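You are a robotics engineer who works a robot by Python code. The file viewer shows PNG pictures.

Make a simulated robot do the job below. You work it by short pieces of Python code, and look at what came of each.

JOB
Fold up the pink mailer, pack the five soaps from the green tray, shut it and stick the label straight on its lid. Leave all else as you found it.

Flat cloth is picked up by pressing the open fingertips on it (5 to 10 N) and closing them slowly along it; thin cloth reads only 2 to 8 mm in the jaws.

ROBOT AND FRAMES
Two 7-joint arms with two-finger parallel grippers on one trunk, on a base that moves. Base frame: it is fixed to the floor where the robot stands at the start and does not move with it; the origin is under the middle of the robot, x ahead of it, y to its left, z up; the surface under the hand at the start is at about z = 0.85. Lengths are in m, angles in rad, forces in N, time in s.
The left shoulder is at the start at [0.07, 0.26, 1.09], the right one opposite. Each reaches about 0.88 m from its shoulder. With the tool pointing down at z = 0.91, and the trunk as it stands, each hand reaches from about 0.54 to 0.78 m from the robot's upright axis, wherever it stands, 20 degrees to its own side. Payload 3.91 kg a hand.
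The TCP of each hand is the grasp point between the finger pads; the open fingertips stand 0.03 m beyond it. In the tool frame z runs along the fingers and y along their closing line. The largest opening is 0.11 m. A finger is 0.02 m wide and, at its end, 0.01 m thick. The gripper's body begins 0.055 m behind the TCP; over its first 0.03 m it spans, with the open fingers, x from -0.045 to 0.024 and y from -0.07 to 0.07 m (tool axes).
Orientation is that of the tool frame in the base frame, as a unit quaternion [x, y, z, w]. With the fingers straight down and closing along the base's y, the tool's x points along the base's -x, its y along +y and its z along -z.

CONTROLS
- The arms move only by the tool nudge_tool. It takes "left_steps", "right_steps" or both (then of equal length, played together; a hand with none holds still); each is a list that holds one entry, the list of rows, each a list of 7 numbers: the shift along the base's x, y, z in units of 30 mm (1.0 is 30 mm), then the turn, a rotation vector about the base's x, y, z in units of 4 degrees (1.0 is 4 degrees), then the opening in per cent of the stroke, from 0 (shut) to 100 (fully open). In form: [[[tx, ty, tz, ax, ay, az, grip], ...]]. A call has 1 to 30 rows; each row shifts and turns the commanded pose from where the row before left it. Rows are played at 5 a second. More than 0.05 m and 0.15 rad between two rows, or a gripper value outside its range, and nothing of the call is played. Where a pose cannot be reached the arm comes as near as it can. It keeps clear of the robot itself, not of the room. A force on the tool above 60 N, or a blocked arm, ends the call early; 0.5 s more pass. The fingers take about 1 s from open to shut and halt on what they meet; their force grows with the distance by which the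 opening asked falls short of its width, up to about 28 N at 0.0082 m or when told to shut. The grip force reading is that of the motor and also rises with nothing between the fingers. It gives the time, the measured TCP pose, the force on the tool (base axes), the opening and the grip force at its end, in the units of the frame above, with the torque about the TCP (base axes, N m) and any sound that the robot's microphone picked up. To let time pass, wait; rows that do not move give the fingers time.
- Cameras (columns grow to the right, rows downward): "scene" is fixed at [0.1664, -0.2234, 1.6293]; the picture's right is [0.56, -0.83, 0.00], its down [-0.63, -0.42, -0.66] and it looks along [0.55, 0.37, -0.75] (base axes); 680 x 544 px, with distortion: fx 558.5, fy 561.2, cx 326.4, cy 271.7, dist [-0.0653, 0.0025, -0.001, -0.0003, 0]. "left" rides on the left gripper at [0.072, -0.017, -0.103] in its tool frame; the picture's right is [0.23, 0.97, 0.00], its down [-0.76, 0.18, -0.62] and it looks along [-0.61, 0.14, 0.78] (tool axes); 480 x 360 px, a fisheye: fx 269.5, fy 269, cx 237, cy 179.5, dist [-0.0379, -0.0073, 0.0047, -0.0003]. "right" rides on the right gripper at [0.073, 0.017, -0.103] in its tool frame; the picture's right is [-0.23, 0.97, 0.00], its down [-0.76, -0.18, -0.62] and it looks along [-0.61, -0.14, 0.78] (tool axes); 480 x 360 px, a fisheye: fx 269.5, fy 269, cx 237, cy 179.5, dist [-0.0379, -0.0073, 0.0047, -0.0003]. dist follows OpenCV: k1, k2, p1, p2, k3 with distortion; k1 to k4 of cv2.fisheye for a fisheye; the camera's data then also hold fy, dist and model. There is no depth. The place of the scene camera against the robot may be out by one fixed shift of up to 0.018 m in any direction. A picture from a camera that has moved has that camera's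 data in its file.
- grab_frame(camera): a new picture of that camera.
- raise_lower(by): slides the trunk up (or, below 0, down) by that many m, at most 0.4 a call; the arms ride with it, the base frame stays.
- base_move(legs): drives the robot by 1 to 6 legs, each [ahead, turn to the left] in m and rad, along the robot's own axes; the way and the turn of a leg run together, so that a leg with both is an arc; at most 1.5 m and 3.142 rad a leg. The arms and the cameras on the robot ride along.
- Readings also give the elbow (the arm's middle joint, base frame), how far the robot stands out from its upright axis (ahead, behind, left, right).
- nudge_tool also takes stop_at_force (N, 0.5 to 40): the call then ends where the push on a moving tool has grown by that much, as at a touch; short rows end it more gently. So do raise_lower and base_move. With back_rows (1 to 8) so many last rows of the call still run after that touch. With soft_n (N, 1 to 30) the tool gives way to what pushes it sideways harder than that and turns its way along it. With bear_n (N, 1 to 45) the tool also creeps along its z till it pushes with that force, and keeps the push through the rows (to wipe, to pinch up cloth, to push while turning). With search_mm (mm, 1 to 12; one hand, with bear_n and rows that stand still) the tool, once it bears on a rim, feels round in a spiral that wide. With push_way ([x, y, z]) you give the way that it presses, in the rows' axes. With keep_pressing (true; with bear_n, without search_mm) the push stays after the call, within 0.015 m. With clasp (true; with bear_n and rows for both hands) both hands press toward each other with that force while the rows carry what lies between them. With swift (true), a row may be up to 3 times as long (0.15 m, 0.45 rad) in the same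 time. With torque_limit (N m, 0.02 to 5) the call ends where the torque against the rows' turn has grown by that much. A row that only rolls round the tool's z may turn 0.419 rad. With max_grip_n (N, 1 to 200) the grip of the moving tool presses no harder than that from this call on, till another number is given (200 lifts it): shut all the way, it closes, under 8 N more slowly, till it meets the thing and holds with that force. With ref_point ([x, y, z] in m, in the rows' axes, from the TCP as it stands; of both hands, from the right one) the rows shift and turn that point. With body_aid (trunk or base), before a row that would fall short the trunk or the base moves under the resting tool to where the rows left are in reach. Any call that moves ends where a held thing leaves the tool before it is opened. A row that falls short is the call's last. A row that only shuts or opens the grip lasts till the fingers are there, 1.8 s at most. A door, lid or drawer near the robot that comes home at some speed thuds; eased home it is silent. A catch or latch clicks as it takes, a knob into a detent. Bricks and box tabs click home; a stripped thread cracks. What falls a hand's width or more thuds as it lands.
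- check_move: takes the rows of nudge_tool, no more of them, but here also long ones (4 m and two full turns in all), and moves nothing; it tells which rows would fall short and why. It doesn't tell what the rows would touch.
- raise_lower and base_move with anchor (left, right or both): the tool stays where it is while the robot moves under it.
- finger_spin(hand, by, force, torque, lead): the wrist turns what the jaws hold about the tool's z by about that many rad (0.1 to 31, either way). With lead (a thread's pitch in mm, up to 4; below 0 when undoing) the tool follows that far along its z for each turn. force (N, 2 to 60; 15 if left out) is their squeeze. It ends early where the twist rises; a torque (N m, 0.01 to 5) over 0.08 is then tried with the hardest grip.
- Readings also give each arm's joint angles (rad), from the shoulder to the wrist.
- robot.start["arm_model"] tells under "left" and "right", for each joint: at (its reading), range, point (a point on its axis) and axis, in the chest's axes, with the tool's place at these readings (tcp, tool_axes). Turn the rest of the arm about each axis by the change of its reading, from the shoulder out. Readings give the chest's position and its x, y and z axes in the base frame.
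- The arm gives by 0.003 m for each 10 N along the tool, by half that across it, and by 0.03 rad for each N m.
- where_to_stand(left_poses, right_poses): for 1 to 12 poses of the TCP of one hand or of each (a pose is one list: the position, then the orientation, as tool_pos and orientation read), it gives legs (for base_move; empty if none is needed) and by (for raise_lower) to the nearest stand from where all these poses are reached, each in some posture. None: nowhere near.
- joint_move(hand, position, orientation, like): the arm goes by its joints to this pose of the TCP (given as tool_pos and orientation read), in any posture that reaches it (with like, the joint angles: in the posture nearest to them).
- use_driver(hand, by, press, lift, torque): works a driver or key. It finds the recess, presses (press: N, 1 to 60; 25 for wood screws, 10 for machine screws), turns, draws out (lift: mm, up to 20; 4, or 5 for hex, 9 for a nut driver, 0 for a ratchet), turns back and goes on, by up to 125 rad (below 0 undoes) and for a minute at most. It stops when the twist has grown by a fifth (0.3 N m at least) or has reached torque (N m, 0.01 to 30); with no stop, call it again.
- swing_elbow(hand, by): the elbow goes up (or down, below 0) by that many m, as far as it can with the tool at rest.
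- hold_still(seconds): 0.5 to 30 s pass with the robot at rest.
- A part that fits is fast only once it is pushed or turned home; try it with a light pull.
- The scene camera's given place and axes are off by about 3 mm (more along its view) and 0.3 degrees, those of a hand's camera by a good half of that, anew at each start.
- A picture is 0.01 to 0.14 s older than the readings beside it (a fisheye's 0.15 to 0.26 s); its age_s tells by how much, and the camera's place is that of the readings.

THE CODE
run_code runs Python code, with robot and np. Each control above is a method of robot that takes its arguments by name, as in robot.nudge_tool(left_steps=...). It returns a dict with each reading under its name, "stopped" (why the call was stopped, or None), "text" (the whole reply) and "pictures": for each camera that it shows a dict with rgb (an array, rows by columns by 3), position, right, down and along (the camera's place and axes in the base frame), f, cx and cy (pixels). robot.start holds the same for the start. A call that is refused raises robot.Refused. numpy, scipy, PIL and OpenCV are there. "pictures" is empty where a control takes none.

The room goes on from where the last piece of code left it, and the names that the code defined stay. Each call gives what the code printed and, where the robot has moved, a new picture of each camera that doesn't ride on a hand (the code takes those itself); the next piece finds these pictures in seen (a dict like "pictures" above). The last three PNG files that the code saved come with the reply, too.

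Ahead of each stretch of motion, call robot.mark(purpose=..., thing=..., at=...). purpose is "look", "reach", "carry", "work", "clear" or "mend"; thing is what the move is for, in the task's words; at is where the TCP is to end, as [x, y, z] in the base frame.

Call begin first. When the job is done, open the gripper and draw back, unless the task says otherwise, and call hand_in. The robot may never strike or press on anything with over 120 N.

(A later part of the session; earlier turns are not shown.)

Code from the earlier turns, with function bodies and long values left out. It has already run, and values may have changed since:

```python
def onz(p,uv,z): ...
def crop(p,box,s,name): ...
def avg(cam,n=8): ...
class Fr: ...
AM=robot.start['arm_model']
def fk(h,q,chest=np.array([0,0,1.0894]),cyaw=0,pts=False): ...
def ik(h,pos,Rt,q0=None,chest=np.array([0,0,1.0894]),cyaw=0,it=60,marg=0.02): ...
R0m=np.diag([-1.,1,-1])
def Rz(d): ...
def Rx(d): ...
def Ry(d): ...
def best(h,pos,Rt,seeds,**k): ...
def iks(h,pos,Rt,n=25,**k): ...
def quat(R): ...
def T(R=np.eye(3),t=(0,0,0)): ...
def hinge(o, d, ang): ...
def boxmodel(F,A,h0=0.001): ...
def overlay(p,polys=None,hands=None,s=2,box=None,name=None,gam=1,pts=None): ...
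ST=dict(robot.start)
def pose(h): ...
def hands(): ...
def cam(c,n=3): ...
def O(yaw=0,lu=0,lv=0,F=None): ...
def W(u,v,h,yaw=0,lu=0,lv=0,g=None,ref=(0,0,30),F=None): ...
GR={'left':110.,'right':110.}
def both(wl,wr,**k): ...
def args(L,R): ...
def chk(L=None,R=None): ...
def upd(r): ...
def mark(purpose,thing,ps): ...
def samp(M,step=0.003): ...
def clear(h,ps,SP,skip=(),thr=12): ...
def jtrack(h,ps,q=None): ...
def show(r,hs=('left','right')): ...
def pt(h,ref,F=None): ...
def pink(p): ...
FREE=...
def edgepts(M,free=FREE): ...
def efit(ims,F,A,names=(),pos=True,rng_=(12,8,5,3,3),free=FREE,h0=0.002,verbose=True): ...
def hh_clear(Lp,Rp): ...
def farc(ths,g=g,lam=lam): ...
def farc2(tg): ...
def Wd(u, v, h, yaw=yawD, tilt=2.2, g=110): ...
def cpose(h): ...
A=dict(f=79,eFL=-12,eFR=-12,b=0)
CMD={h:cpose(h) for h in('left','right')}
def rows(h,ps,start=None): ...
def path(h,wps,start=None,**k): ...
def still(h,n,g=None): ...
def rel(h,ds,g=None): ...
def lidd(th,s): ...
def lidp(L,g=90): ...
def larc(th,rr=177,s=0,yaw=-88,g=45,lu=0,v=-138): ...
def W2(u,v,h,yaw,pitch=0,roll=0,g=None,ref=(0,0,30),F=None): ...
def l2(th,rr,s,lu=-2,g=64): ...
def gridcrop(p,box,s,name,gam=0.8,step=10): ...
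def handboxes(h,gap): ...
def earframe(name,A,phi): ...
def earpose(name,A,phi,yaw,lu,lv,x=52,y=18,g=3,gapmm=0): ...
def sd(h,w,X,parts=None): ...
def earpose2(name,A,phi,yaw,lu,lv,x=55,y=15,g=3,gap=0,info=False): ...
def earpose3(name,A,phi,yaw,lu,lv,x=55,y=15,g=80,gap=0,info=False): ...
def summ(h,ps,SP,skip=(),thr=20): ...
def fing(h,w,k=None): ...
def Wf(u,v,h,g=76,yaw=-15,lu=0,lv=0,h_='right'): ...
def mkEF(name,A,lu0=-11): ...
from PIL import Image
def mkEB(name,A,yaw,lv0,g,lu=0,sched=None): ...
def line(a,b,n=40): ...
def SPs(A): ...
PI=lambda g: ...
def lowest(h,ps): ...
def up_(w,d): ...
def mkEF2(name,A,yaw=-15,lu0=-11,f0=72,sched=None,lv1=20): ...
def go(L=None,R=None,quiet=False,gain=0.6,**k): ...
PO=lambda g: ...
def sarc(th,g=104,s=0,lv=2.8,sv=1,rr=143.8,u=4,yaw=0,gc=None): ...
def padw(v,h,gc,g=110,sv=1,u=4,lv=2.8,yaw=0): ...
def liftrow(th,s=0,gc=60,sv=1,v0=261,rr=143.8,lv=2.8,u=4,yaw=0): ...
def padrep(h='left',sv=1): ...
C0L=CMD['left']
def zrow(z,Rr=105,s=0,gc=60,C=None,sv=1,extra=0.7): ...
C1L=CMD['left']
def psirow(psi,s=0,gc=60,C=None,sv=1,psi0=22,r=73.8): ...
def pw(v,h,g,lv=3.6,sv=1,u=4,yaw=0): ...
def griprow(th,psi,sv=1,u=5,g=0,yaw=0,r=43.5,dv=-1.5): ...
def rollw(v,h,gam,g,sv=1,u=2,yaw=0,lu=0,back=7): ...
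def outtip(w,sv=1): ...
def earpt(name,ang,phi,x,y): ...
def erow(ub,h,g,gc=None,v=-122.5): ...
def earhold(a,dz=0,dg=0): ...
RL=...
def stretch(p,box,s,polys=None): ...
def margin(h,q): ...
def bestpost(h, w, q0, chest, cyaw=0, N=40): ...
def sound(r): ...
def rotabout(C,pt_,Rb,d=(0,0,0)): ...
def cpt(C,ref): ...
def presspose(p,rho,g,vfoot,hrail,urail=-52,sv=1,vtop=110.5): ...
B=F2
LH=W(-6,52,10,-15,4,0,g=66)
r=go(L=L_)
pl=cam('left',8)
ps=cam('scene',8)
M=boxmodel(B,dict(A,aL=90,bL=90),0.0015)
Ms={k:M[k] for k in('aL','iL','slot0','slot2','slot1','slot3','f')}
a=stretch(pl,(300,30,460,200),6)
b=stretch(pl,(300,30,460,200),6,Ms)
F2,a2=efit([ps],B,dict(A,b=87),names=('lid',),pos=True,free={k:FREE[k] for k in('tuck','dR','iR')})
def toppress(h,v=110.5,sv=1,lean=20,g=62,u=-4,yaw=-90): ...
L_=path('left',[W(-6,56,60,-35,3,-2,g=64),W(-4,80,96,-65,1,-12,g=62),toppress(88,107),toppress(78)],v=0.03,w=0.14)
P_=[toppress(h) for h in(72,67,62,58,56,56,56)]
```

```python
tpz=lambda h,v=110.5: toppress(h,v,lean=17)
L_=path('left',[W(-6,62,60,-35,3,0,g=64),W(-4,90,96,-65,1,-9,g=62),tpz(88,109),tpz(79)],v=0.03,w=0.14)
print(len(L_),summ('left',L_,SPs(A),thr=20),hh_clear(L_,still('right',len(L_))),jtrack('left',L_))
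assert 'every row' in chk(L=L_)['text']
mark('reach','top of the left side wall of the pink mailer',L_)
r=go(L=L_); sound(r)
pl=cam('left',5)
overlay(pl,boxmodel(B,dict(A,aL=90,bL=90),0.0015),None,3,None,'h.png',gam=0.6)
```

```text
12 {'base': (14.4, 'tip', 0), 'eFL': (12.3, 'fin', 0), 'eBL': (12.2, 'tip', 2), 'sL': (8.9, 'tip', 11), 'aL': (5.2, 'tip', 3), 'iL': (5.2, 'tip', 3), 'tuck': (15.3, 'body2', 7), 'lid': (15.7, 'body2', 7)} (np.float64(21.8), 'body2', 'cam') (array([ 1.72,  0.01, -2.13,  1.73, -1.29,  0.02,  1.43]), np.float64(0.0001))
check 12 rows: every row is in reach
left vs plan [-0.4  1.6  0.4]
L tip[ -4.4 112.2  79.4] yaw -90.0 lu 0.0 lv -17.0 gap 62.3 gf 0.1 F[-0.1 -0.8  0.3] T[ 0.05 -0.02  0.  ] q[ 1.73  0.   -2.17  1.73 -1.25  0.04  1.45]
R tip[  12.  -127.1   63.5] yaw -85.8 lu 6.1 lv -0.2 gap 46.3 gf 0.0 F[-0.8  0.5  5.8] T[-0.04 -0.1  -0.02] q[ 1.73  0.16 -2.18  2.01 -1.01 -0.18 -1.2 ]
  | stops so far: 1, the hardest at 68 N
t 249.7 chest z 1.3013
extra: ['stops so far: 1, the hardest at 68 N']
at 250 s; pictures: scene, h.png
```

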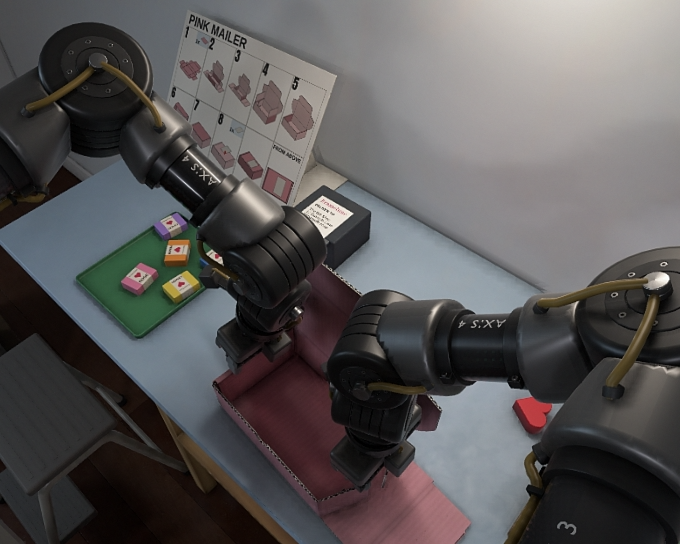

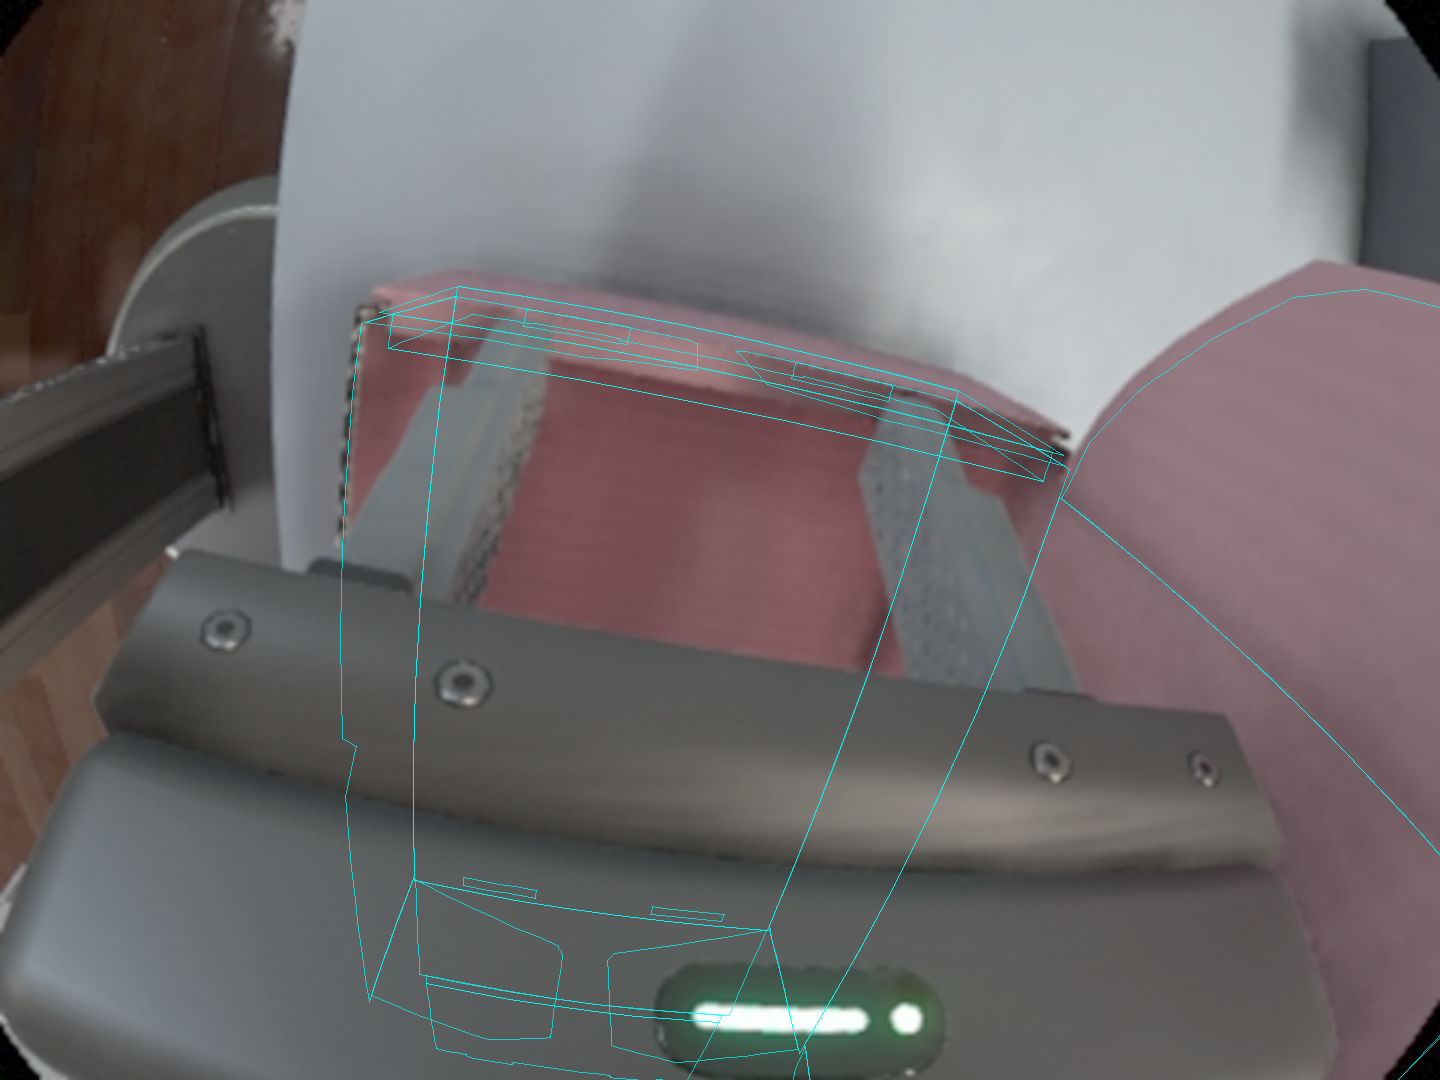

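```python
P_=[tpz(h,112) for h in(74,69,64,60,57,56,56,56)]
assert 'every row' in chk(L=P_)['text']
mark('work','press the left tabs of the pink mailer into their slots',P_)
r=go(L=P_,gain=0); sound(r); CMD['left']=P_[-1][:2]
pl=cam('left',5); ps=cam('scene',8)
overlay(pl,None,None,6,(110,80,370,190),'h.png',gam=0.6)
stretch(ps,(200,320,320,430),8).save('s.png')
```

```text
check 8 rows: every row is in reach
left vs plan [ 0.4 -0.   3.9]
L tip[ -4.2 111.3  70.3] yaw -89.8 lu -0.1 lv -18.2 gap 62.3 gf 0.0 F[-3.9  2.3 36. ] T[ 0.41  0.27 -0.07] q[ 1.71 -0.02 -2.18  1.7  -1.26  0.03  1.44]
R tip[  10.8 -129.7   63.7] yaw -85.6 lu 6.3 lv -0.4 gap 45.9 gf 0.1 F[ 3.3 -0.7  4.5] T[ 0.01 -0.11  0.07] q[ 1.73  0.16 -2.18  2.   -1.01 -0.19 -1.2 ]
  | left_mean force: [-2.88, 2.95, 35.67]
  | right_mean force: [3.28, -1.3, 3.83]
  | stops so far: 1, the hardest at 68 N
t 251.4 chest z 1.3002
extra: ['stops so far: 1, the hardest at 68 N']
at 251 s; pictures: scene, h.png, s.png
```

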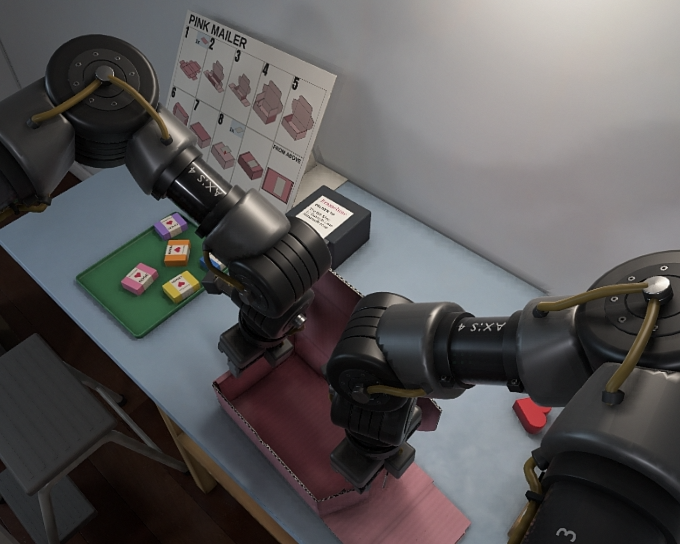

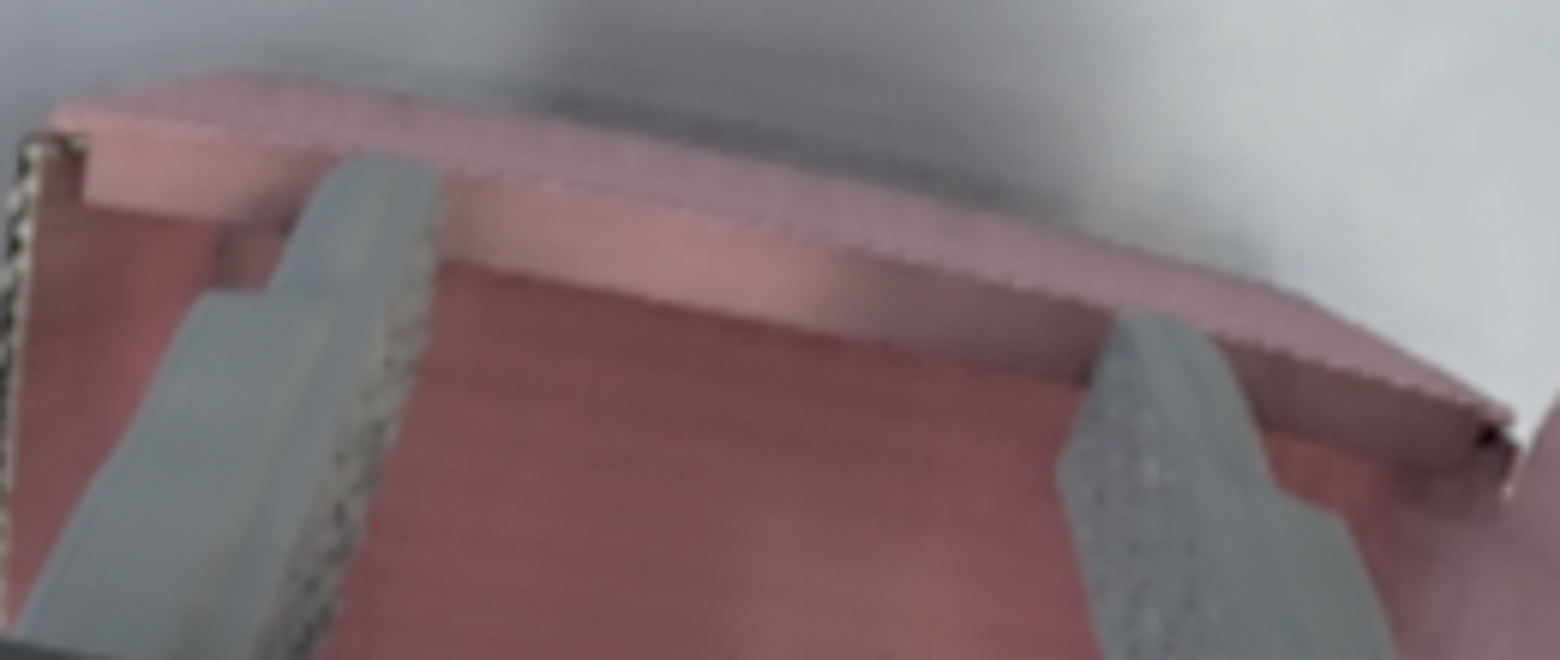

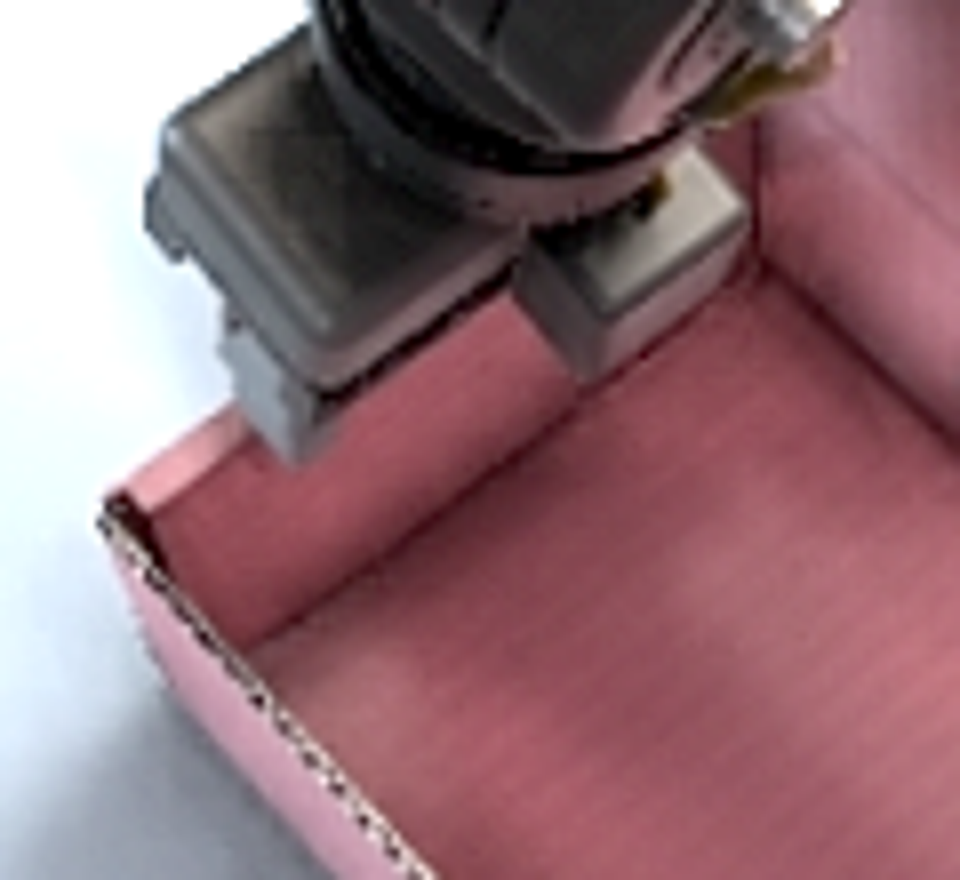

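```python
import inspect
from PIL import Image
ps={c:robot.grab_frame(camera=c)['pictures'][c] for c in ('scene','left','right')}
for c in ps:
    im=Image.fromarray(ps[c]['rgb']); im.resize((im.width*2,im.height*2),Image.BICUBIC).save(f'{c}.png')
```

```text
at 251 s; pictures: scene.png, left.png, right.png
```

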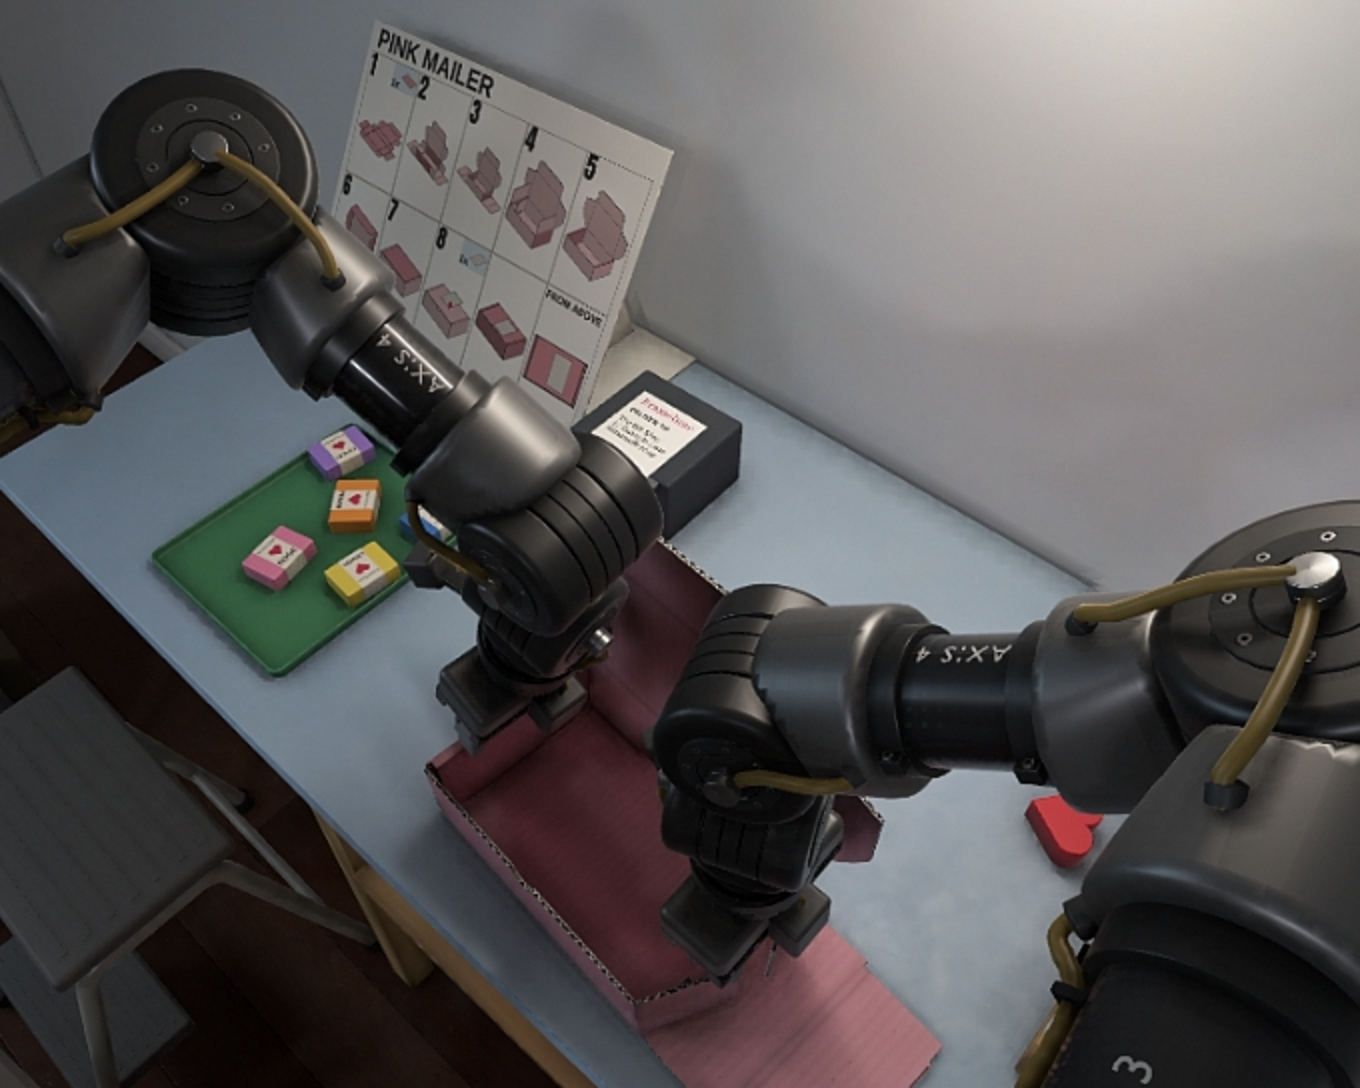

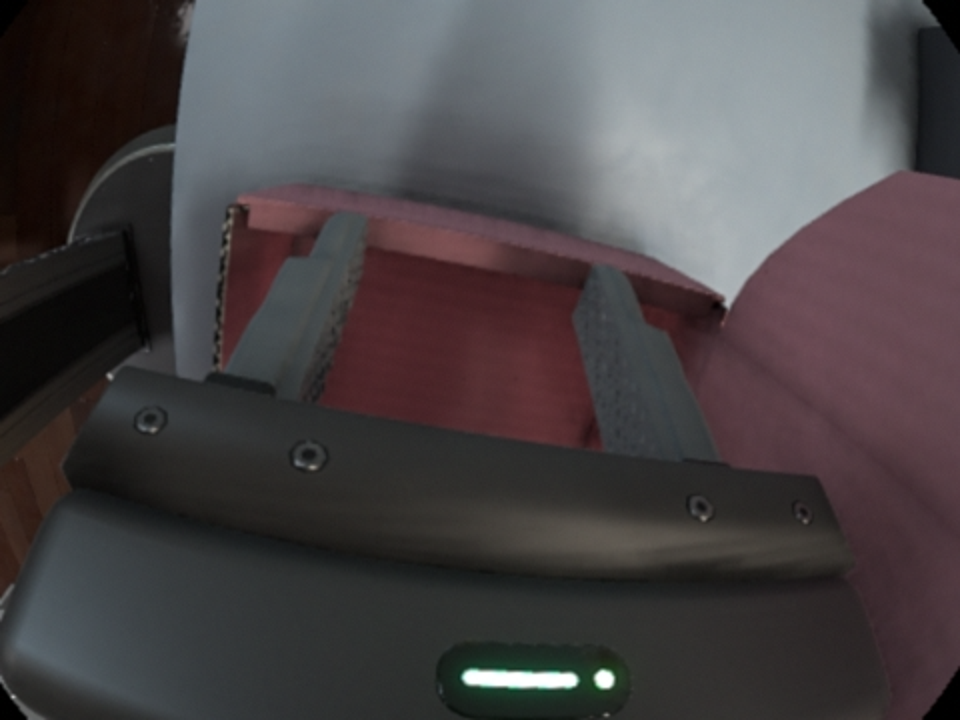

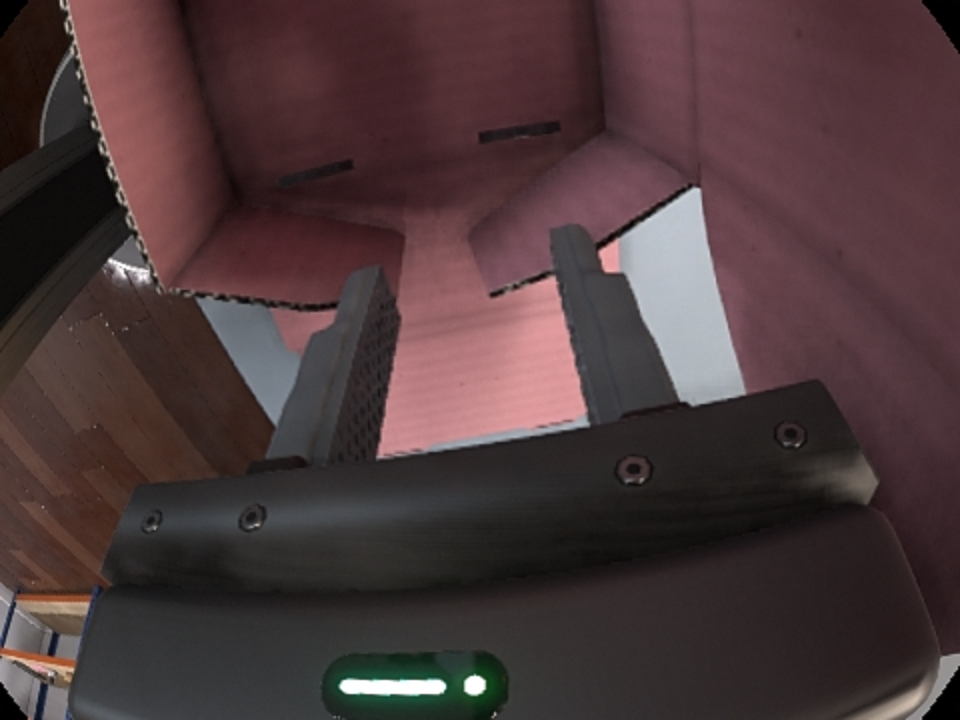

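```python
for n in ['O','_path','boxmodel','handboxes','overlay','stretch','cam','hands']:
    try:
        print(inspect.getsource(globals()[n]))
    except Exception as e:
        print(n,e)
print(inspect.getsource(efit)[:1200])
print(C0L,C1L); print(cpt(C0L,(0,55,30)),cpt(C1L,(0,55,30)))
```

```text
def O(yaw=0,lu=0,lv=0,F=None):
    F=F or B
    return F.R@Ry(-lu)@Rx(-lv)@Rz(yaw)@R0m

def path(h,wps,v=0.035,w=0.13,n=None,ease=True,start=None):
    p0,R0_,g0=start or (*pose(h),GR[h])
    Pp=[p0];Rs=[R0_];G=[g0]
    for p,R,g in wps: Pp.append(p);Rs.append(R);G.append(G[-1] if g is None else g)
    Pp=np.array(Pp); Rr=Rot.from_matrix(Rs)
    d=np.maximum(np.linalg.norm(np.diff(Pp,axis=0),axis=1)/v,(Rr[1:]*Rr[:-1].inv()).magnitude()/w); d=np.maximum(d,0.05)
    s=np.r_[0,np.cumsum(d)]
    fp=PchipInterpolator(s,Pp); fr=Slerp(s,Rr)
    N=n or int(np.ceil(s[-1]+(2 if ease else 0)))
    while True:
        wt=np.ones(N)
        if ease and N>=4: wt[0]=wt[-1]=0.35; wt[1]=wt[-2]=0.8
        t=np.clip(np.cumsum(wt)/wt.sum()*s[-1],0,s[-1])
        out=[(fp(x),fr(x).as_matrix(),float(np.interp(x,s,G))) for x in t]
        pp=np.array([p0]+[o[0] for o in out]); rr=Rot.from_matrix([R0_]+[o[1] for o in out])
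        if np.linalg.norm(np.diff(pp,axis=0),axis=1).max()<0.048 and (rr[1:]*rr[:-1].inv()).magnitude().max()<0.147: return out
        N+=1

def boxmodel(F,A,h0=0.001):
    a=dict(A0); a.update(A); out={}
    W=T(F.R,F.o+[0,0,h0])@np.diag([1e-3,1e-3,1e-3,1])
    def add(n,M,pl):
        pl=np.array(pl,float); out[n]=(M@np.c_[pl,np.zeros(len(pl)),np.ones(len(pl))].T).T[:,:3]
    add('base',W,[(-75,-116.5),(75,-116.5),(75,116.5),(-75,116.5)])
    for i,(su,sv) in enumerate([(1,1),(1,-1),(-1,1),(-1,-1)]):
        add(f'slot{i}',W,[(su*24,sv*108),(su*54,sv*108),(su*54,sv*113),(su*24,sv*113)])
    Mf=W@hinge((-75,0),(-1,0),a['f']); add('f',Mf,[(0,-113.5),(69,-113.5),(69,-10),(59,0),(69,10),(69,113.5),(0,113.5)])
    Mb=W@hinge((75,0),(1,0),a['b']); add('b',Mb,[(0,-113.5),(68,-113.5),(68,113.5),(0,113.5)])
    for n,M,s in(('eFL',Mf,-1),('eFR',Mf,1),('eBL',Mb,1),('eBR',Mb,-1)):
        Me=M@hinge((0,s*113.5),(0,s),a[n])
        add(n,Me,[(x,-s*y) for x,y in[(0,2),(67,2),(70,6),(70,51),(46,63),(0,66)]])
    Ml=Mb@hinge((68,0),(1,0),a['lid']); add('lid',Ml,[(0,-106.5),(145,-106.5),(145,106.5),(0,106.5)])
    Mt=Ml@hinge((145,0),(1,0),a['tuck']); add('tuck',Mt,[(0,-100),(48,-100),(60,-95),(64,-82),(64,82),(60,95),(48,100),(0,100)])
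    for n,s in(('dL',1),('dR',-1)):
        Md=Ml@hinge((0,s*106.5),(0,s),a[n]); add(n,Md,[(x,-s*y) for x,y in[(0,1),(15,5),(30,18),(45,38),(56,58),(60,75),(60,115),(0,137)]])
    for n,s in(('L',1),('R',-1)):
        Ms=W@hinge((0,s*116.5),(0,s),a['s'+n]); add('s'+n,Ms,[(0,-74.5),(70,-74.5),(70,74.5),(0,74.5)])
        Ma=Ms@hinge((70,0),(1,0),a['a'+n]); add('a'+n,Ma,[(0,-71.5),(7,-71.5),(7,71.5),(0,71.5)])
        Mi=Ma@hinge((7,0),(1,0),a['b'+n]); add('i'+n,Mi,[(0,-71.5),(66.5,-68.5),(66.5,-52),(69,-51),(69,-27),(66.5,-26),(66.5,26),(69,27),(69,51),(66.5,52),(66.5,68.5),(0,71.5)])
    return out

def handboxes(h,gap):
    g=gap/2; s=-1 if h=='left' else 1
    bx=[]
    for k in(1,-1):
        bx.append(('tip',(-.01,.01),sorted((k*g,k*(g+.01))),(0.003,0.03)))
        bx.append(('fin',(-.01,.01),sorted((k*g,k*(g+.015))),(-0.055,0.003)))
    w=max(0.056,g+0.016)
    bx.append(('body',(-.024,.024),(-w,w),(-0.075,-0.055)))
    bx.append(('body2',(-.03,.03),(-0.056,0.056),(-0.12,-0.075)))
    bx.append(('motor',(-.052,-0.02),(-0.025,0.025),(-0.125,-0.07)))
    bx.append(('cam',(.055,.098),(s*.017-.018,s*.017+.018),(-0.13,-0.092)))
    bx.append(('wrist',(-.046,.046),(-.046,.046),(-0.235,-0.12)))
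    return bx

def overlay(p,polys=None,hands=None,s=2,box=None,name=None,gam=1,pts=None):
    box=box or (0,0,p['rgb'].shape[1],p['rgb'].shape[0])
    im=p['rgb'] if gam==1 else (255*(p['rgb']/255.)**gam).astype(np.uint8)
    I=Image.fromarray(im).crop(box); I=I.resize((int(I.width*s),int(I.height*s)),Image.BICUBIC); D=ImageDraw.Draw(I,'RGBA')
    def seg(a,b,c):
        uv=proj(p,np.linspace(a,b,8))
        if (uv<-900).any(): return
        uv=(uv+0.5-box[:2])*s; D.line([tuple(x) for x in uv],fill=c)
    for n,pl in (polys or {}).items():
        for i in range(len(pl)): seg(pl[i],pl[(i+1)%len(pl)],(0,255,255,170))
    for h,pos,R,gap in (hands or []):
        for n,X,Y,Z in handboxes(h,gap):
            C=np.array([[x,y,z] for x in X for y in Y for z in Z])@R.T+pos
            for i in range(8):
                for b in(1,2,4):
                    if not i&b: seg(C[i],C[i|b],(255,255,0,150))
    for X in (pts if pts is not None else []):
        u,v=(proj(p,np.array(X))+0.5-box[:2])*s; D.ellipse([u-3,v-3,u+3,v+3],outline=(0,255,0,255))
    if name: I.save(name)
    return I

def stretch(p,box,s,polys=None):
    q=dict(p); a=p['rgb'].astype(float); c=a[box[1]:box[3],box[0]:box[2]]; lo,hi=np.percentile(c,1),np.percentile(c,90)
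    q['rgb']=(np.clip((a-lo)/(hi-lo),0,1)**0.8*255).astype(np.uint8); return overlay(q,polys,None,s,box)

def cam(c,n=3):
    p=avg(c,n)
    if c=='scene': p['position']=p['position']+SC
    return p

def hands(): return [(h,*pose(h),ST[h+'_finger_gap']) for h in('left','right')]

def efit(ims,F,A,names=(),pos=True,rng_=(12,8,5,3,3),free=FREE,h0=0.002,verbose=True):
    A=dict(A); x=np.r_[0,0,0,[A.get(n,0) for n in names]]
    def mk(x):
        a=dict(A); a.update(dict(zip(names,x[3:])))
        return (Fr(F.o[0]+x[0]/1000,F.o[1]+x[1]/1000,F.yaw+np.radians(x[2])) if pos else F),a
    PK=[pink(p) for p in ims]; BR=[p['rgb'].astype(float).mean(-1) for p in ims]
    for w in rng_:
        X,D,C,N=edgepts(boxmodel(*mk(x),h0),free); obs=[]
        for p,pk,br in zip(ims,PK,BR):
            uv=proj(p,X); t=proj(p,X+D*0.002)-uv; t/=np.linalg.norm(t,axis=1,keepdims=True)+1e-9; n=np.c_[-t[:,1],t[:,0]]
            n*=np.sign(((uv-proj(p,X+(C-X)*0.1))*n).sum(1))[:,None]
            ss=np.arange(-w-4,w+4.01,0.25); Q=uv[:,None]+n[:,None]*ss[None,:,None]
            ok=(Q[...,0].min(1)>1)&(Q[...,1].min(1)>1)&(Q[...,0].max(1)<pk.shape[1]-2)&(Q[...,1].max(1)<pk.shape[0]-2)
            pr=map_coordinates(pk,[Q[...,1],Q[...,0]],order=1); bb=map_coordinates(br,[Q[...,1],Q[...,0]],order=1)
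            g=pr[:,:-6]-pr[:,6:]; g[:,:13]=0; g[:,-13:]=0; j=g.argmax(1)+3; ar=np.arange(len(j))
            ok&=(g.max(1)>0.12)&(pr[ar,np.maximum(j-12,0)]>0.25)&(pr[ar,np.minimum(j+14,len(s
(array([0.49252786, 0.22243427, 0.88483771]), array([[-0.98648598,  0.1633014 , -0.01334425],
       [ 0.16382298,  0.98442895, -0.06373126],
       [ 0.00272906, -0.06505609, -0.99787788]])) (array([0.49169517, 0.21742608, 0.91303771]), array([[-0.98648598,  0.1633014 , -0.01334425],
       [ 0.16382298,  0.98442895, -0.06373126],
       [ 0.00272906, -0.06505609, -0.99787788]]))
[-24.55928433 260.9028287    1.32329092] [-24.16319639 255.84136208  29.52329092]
at 251 s; pictures: none, as the robot has not moved
```

```python
LOG=[]
def upd(r):
    ST.update({k:v for k,v in r.items() if k not in('pictures','text')}); LOG.append(r['text'])
    base=set(robot.start.keys())|{'left_mean force','right_mean force','left_still pressing with','right_still pressing with'}
    ex=[l for l in r['text'].split('\n') if l.strip() and l.split(':')[0] not in base and 'joints allow' not in l]
    if ex: print('>>>',ex)
    return r
ps_=cam('scene'); pr=cam('right'); pl=cam('left')
A.update(eFR=72,eBR=68)
B1,A1=efit([ps_,pr],B,A,[],True,free={'iR':FREE['iR']})
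# slots in right camera
for nm,uv in dict(a=(139,91),b=(176,82),c=(240,68),d=(280,63)).items():
    print(nm,(B.l(onz(pr,np.array(uv,float),0.8525))*1000).round(1))
M=boxmodel(B,A,0.0015)
overlay(pr,M,None,3,(60,0,420,260),'a.png',gam=0.7)
overlay(ps_,M,None,3,(190,240,500,544),'b.png',gam=0.7)
```

```text
fit [-1.42  2.63  1.07] n [10, 6] rms 0.02 -> [0.4608 0.0181 0.85  ] -12.84
a [ -54.6 -106.4    2.5]
b [ -25.  -107.     2.5]
c [  23.5 -106.1    2.5]
d [  53.9 -106.7    2.5]
at 251 s; pictures: a.png, b.png
```

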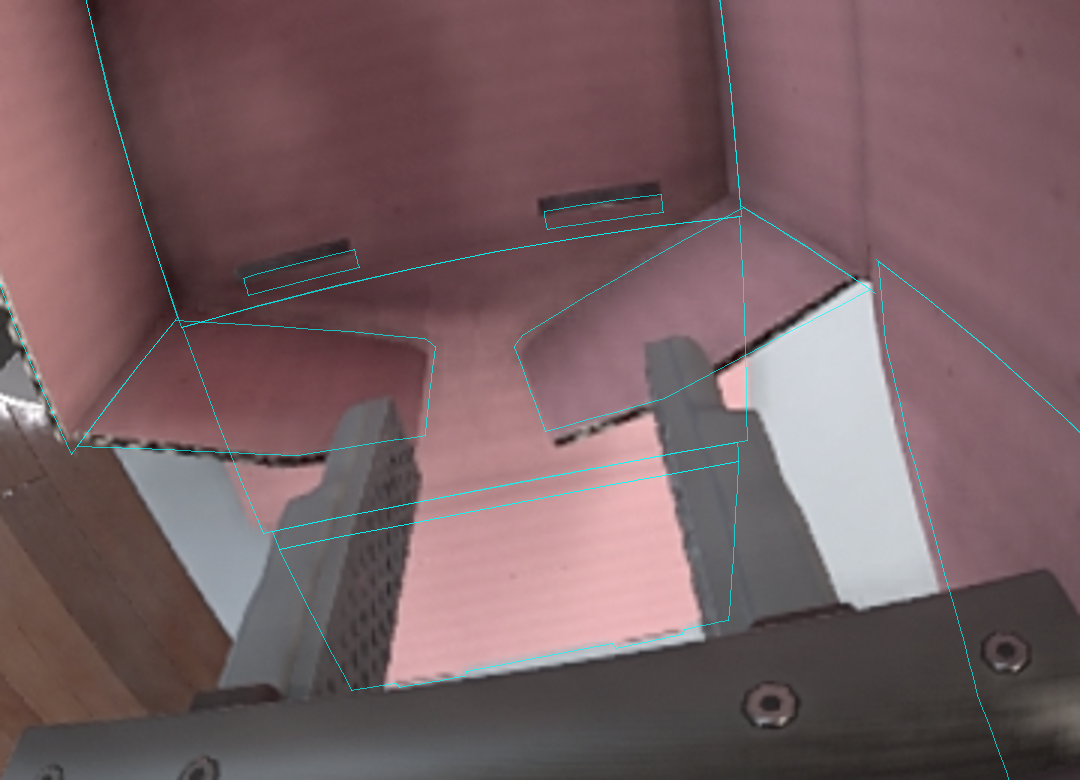

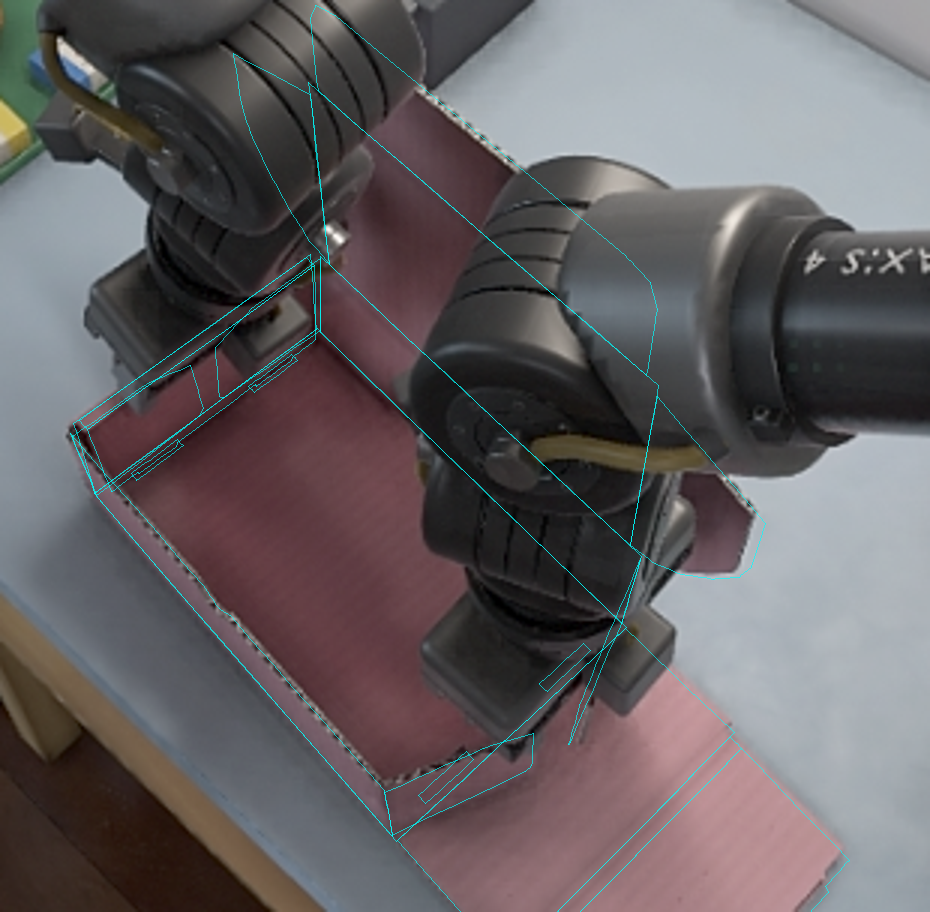

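```python
o=B.w(np.array([-0.5,2.8,0])/1000); B=Fr(o[0],o[1],B.yaw); print(B.o,np.degrees(B.yaw))
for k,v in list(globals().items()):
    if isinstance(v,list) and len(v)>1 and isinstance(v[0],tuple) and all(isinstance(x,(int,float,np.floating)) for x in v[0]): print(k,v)
import linecache
ks=[k for k in linecache.cache.keys() if not k.endswith('.py')]
print(len(ks),ks[:3],ks[-3:])
```

```text
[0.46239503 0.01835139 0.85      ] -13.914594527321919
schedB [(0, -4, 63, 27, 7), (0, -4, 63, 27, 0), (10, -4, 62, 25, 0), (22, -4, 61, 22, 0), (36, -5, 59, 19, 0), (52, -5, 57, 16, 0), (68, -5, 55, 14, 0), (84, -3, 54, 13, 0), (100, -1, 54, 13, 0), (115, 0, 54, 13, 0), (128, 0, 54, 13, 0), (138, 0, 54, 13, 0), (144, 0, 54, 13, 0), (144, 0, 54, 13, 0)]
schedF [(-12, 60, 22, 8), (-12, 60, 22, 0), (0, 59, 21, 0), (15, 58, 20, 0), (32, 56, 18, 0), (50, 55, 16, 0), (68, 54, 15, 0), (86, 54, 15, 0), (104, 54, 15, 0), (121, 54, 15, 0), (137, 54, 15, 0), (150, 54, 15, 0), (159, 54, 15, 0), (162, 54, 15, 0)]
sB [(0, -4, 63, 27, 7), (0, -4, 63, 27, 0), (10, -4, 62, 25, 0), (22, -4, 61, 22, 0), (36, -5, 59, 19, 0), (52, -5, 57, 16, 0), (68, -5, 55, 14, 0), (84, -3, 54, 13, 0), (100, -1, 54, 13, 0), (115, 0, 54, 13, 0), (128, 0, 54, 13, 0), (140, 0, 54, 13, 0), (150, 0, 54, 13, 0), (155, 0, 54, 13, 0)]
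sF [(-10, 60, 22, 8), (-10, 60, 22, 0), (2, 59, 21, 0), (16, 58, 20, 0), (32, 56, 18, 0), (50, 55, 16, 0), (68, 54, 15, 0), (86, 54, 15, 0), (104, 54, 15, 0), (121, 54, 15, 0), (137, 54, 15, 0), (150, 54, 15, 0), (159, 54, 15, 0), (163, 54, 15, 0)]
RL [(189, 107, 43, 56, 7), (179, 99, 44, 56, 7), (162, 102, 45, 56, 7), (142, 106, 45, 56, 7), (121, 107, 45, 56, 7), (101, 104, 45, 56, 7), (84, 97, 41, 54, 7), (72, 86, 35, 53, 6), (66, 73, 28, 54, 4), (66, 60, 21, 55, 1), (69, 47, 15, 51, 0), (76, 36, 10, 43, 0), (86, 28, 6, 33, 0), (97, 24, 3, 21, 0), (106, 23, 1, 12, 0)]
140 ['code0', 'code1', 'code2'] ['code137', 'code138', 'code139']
at 251 s; pictures: none, as the robot has not moved
```

```python
src={k:''.join(linecache.cache[k][2]) for k in ks}
A.update(eFR=55,eBR=55)
SP=SPs(A)
print(cpt(CMD['left'],(0,0,30)),cpt(CMD['right'],(0,0,30)),GR)
wl=[W(-4,108,77,-90,0,-16,g=62),W(-3,85,80,-90,0,-9,g=62),W(-1,48,50,-90,0,-2,g=62),W(0,35,18,-90,0,0,g=62),W(0,35,4.5,-90,0,0,g=62)]
wr=[W(10,-135,76,-84,5,0,g=48),W(5,-175,86,-45,2,-1,g=80),W(0,-206,76,-3,0,-3,g=110),padw(264,45,110,sv=-1,u=0,lv=3.6),padw(264,18,110,sv=-1,u=0,lv=3.6)]
Lp,Rp=both(wl,wr,v=0.03)
print(len(Lp),summ('left',Lp[3:],SP,thr=20),summ('right',Rp[3:],SP,thr=20),hh_clear(Lp,Rp))
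print(jtrack('left',Lp),jtrack('right',Rp))
chk(Lp,Rp);
```

```text
[ -3.5 109.2  56. ] [   9.21680807 -128.85025314   61.88452786] {'left': 62, 'right': np.float64(46.66405624106271)}
16 {'eFL': (14.1, 'tip', 0), 'eBL': (14.2, 'tip', 0), 'sL': (10.5, 'tip', 0), 'aL': (8.5, 'tip', 0), 'iL': (8.5, 'tip', 0), 'tuck': (19.1, 'body2', 5), 'lid': (18.9, 'body2', 7), 'base': (3.0, 'tip', 12)} {'eBR': (8.9, 'tip', 12), 'dR': (10.5, 'body', 0), 'eFR': (8.9, 'tip', 12), 'iR': (17.0, 'tip', 12)} (np.float64(39.2), 'wrist', 'cam')
(array([ 1.55,  0.04, -2.13,  1.61, -1.02, -0.04,  1.32]), np.float64(0.0001)) (array([ 1.68,  0.38, -2.34,  2.07, -0.81, -0.24, -2.92]), np.float64(0.0002))
check 16 rows: every row is in reach
at 251 s; pictures: scene
```

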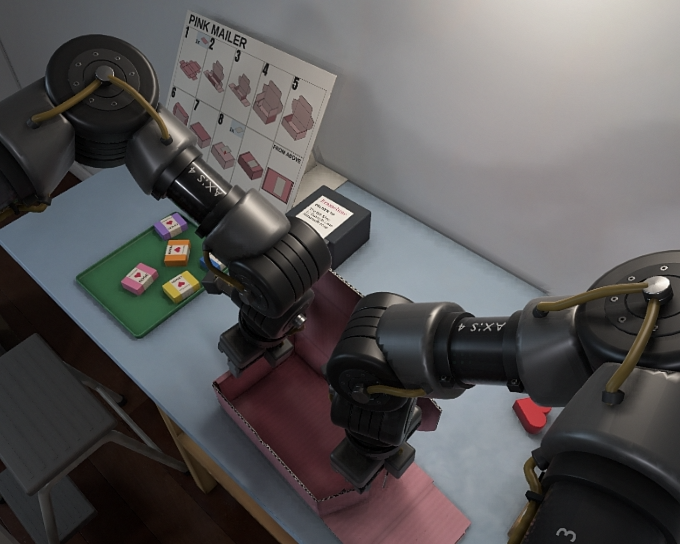

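```python
print(np.array(AM['right']['range']).T, ST['right_joint angles'])
q=np.array(ST['right_joint angles'])
seq=[('edge',[Rp[-1]]),('arc',[pw(213,57.5,86,sv=-1,u=0)]),('145',[pw(151,36,42,sv=-1,u=0)]),('grip',[griprow(1,90,sv=-1,u=0,r=46.5,dv=0)]),('up',[griprow(91,93,sv=-1,u=0,r=46.5,dv=0)])]
seq+=[(f'roll{i}',[rollw(v,h,gm,g,sv=-1,u=0,back=bk)]) for i,(v,h,gm,g,bk) in enumerate(RL) if i in(0,2,5,7,9,11,14)]
q,_=jtrack('right',Rp); last=Rp[-1]
for n,w in seq:
    q,e=jtrack('right',path('right',w,start=last),q); last=w[-1]
    m,qb=bestpost('right',w[-1],q,np.array(ST['chest position']),N=15)
    print(n,q,e,margin('right',q).min().round(2),'best',round(m,2),None if qb is None else qb.round(2))
```

```text
[[-1.15192 -0.40143 -2.56563  0.03491 -1.46608 -2.00713 -3.00197]
 [ 2.96706  2.56563  2.56563  2.51327  1.46608  2.00713  3.00197]] [1.728, 0.157, -2.185, 2.002, -1.012, -0.19, -1.199]
edge [ 1.68  0.38 -2.34  2.07 -0.81 -0.24 -2.92] 0.0 0.08 best 0.11 [ 1.74  0.32 -2.45  2.07 -0.69 -0.22 -2.9 ]
arc [ 1.76  0.29 -2.27  2.07 -0.86 -0.15 -2.81] 0.0002 0.19 best 0.21 [ 1.8   0.26 -2.34  2.08 -0.78 -0.14 -2.79]
145 [ 1.7   0.19 -2.25  1.96 -0.85 -0.14 -2.79] 0.0001 0.21 best 0.23 [ 1.74  0.15 -2.33  1.96 -0.77 -0.12 -2.77]
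grip [ 1.76  0.29 -2.3   2.08 -0.89 -0.14 -2.8 ] 0.0001 0.2 best 0.21 [ 1.79  0.26 -2.35  2.08 -0.84 -0.13 -2.79]
up [ 1.9   0.09 -2.16  1.97 -0.98  0.12 -2.66] 0.0002 0.34 best 0.34 [ 1.9   0.09 -2.16  1.97 -0.98  0.12 -2.66]
roll0 [ 1.88  0.64 -2.57  2.28 -0.26 -0.3  -3.  ] 0.0727 -0.0 best -9 None
roll2 [ 1.85  0.58 -2.57  2.23 -0.18 -0.3  -3.  ] 0.0718 -0.0 best -9 None
roll5 [ 1.82  0.44 -2.57  2.16 -0.06 -0.31 -3.  ] 0.0672 -0.0 best -9 None
roll7 [ 1.8   0.32 -2.57  2.1  -0.09 -0.31 -3.  ] 0.0453 -0.0 best -9 None
roll9 [ 1.83  0.16 -2.56  2.03 -0.25 -0.24 -2.87] 0.0123 0.01 best 0.09 [ 1.79  0.22 -2.47  2.03 -0.35 -0.24 -2.9 ]
roll11 [ 1.83  0.01 -2.57  1.95 -0.4  -0.13 -2.72] 0.0002 -0.0 best 0.18 [ 1.69  0.17 -2.29  1.93 -0.71 -0.17 -2.82]
roll14 [ 1.83 -0.07 -2.57  1.89 -0.52 -0.03 -2.66] 0.0001 -0.0 best 0.24 [ 1.69  0.08 -2.3   1.87 -0.83 -0.08 -2.76]
at 251 s; pictures: none, as the robot has not moved
```

```python
YR=-180
def padR(v,h,g,lv=3.6,u=0,lu=0,gc=None):
    w=W(u,-v,h,YR,lu,-lv,g=g,ref=(0,g/2,30)); return (w[0],w[1],g if gc is None else gc)
def gripR(th,psi,u=-3,g=0,r=46.5,dv=0,lu=10):
    a=np.radians(th); p=np.radians(psi); m=(a+p)/2
    v=116.5+70*np.cos(a)+7*np.cos(m)+r*np.cos(p)+dv; h=1.5+70*np.sin(a)+7*np.sin(m)+r*np.sin(p)
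    return W(u,-v,h,YR,lu,-(90-psi),g=g)
def rollR(v,h,gam,g,back=7,u=-3,lu=12):
    R=B.R@Rx(gam)@Ry(-lu)@Rz(YR)@R0m
    return (B.w(np.array([u,-v,h])/1000.)-R@np.array([0,-(g/2+back),30])/1000.,R,g)
print(B.R.T@padR(264,18,110)[1], B.R.T@rollR(100,100,45,50)[1])
wr=[W(8,-137,76,-92,4,0,g=48),W(3,-180,86,-135,2,-1,g=80),W(0,-206,76,-177,0,-3,g=110),padR(264,45,110),padR(264,18,110)]
Lp,Rp=both(wl,wr,v=0.03)
print(len(Lp),summ('right',Rp[2:],SP,thr=25),hh_clear(Lp,Rp))
q,_=jtrack('right',Rp); last=Rp[-1]
Aup=dict(A,eFR=90,eBR=90)
seq=[('edge',Rp[-1]),('arc',padR(213,57.5,86)),('arc2',padR(185,62,63,lu=6)),('145',padR(151,36,42,lu=14,u=-3)),('grip',gripR(1,90)),('g',gripR(45,90)),('up',gripR(91,93))]
seq+=[(f'roll{i}',rollR(v,h,gm,g,bk)) for i,(v,h,gm,g,bk) in enumerate(RL) if i in(0,2,5,7,9,11,14)]
for n,w in seq:
    q,e=jtrack('right',path('right',[w],start=last),q); last=w
    print(n,q,e,margin('right',q).min().round(2),summ('right',[w],SPs(Aup),skip=('iR','sR','aR','base'),thr=25))
```

```text
[[ 1.          0.          0.        ]
 [ 0.         -0.99802673  0.06279052]
 [ 0.         -0.06279052 -0.99802673]] [[ 0.9781476   0.          0.20791169]
 [-0.14701577 -0.70710678  0.6916548 ]
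 [ 0.14701577 -0.70710678 -0.6916548 ]]
17 {'eFR': (8.9, 'tip', 14), 'eBR': (8.9, 'tip', 14), 'lid': (-3.4, 'cam', 3), 'tuck': (-0.1, 'cam', 3), 'dR': (4.6, 'cam', 3), 'sR': (23.5, 'tip', 14), 'iR': (17.0, 'tip', 14)} (np.float64(41.4), 'wrist', 'cam')
edge [ 1.58  0.46 -2.15  2.06 -0.98 -0.26  0.19] 0.0 0.42 {}
arc [ 1.66  0.36 -2.09  2.07 -1.04 -0.17  0.3 ] 0.0001 0.43 {'eFR': (7.1, 'tip', 0), 'eBR': (7.1, 'tip', 0), 'dR': (10.3, 'cam', 0)}
arc2 [ 1.66  0.29 -2.1   2.11 -1.08 -0.29  0.42] 0.0 0.39 {'eFR': (7.6, 'tip', 0), 'eBR': (9.9, 'tip', 0), 'dR': (7.2, 'cam', 0)}
145 [ 1.6   0.14 -2.14  2.09 -1.13 -0.48  0.56] 0.0 0.34 {'eFR': (2.8, 'tip', 0), 'eBR': (4.5, 'tip', 0), 'dR': (12.0, 'cam', 0)}
grip [ 1.66  0.28 -2.16  2.19 -1.14 -0.39  0.51] 0.0002 0.32 {}
g [ 1.77  0.24 -2.09  2.22 -1.17 -0.26  0.59] 0.0001 0.29 {}
up [ 1.82  0.07 -2.03  2.08 -1.21 -0.1   0.63] 0.0002 0.26 {'tuck': (5.2, 'cam', 0)}
roll0 [ 1.25  1.1  -1.93  2.31 -0.29 -0.43 -0.55] 0.0002 0.2 {}
roll2 [ 1.21  1.03 -1.92  2.29 -0.23 -0.46 -0.55] 0.0001 0.22 {}
roll5 [ 1.23  0.84 -1.9   2.25 -0.28 -0.58 -0.42] 0.0002 0.26 {}
roll7 [ 1.37  0.62 -1.95  2.21 -0.57 -0.68 -0.08] 0.0 0.3 {'eFR': (5.8, 'tip', 0), 'eBR': (8.1, 'tip', 0), 'dR': (13.6, 'cam', 0)}
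roll9 [ 1.5   0.36 -2.02  2.13 -0.9  -0.63  0.3 ] 0.0 0.38 {'eFR': (4.1, 'tip', 0), 'eBR': (5.5, 'tip', 0), 'dR': (7.2, 'cam', 0)}
roll11 [ 1.53  0.2  -2.06  2.04 -1.07 -0.51  0.46] 0.0002 0.4 {'eFR': (4.8, 'tip', 0), 'eBR': (5.4, 'tip', 0), 'lid': (15.9, 'cam', 0), 'dR': (7.7, 'cam', 0)}
roll14 [ 1.55  0.1  -2.09  1.97 -1.18 -0.41  0.52] 0.0001 0.29 {'eFR': (4.5, 'tip', 0), 'eBR': (4.5, 'tip', 0), 'lid': (10.5, 'cam', 0), 'tuck': (24.6, 'cam', 0), 'dR': (7.8, 'cam', 0)}
at 251 s; pictures: none, as the robot has not moved
```

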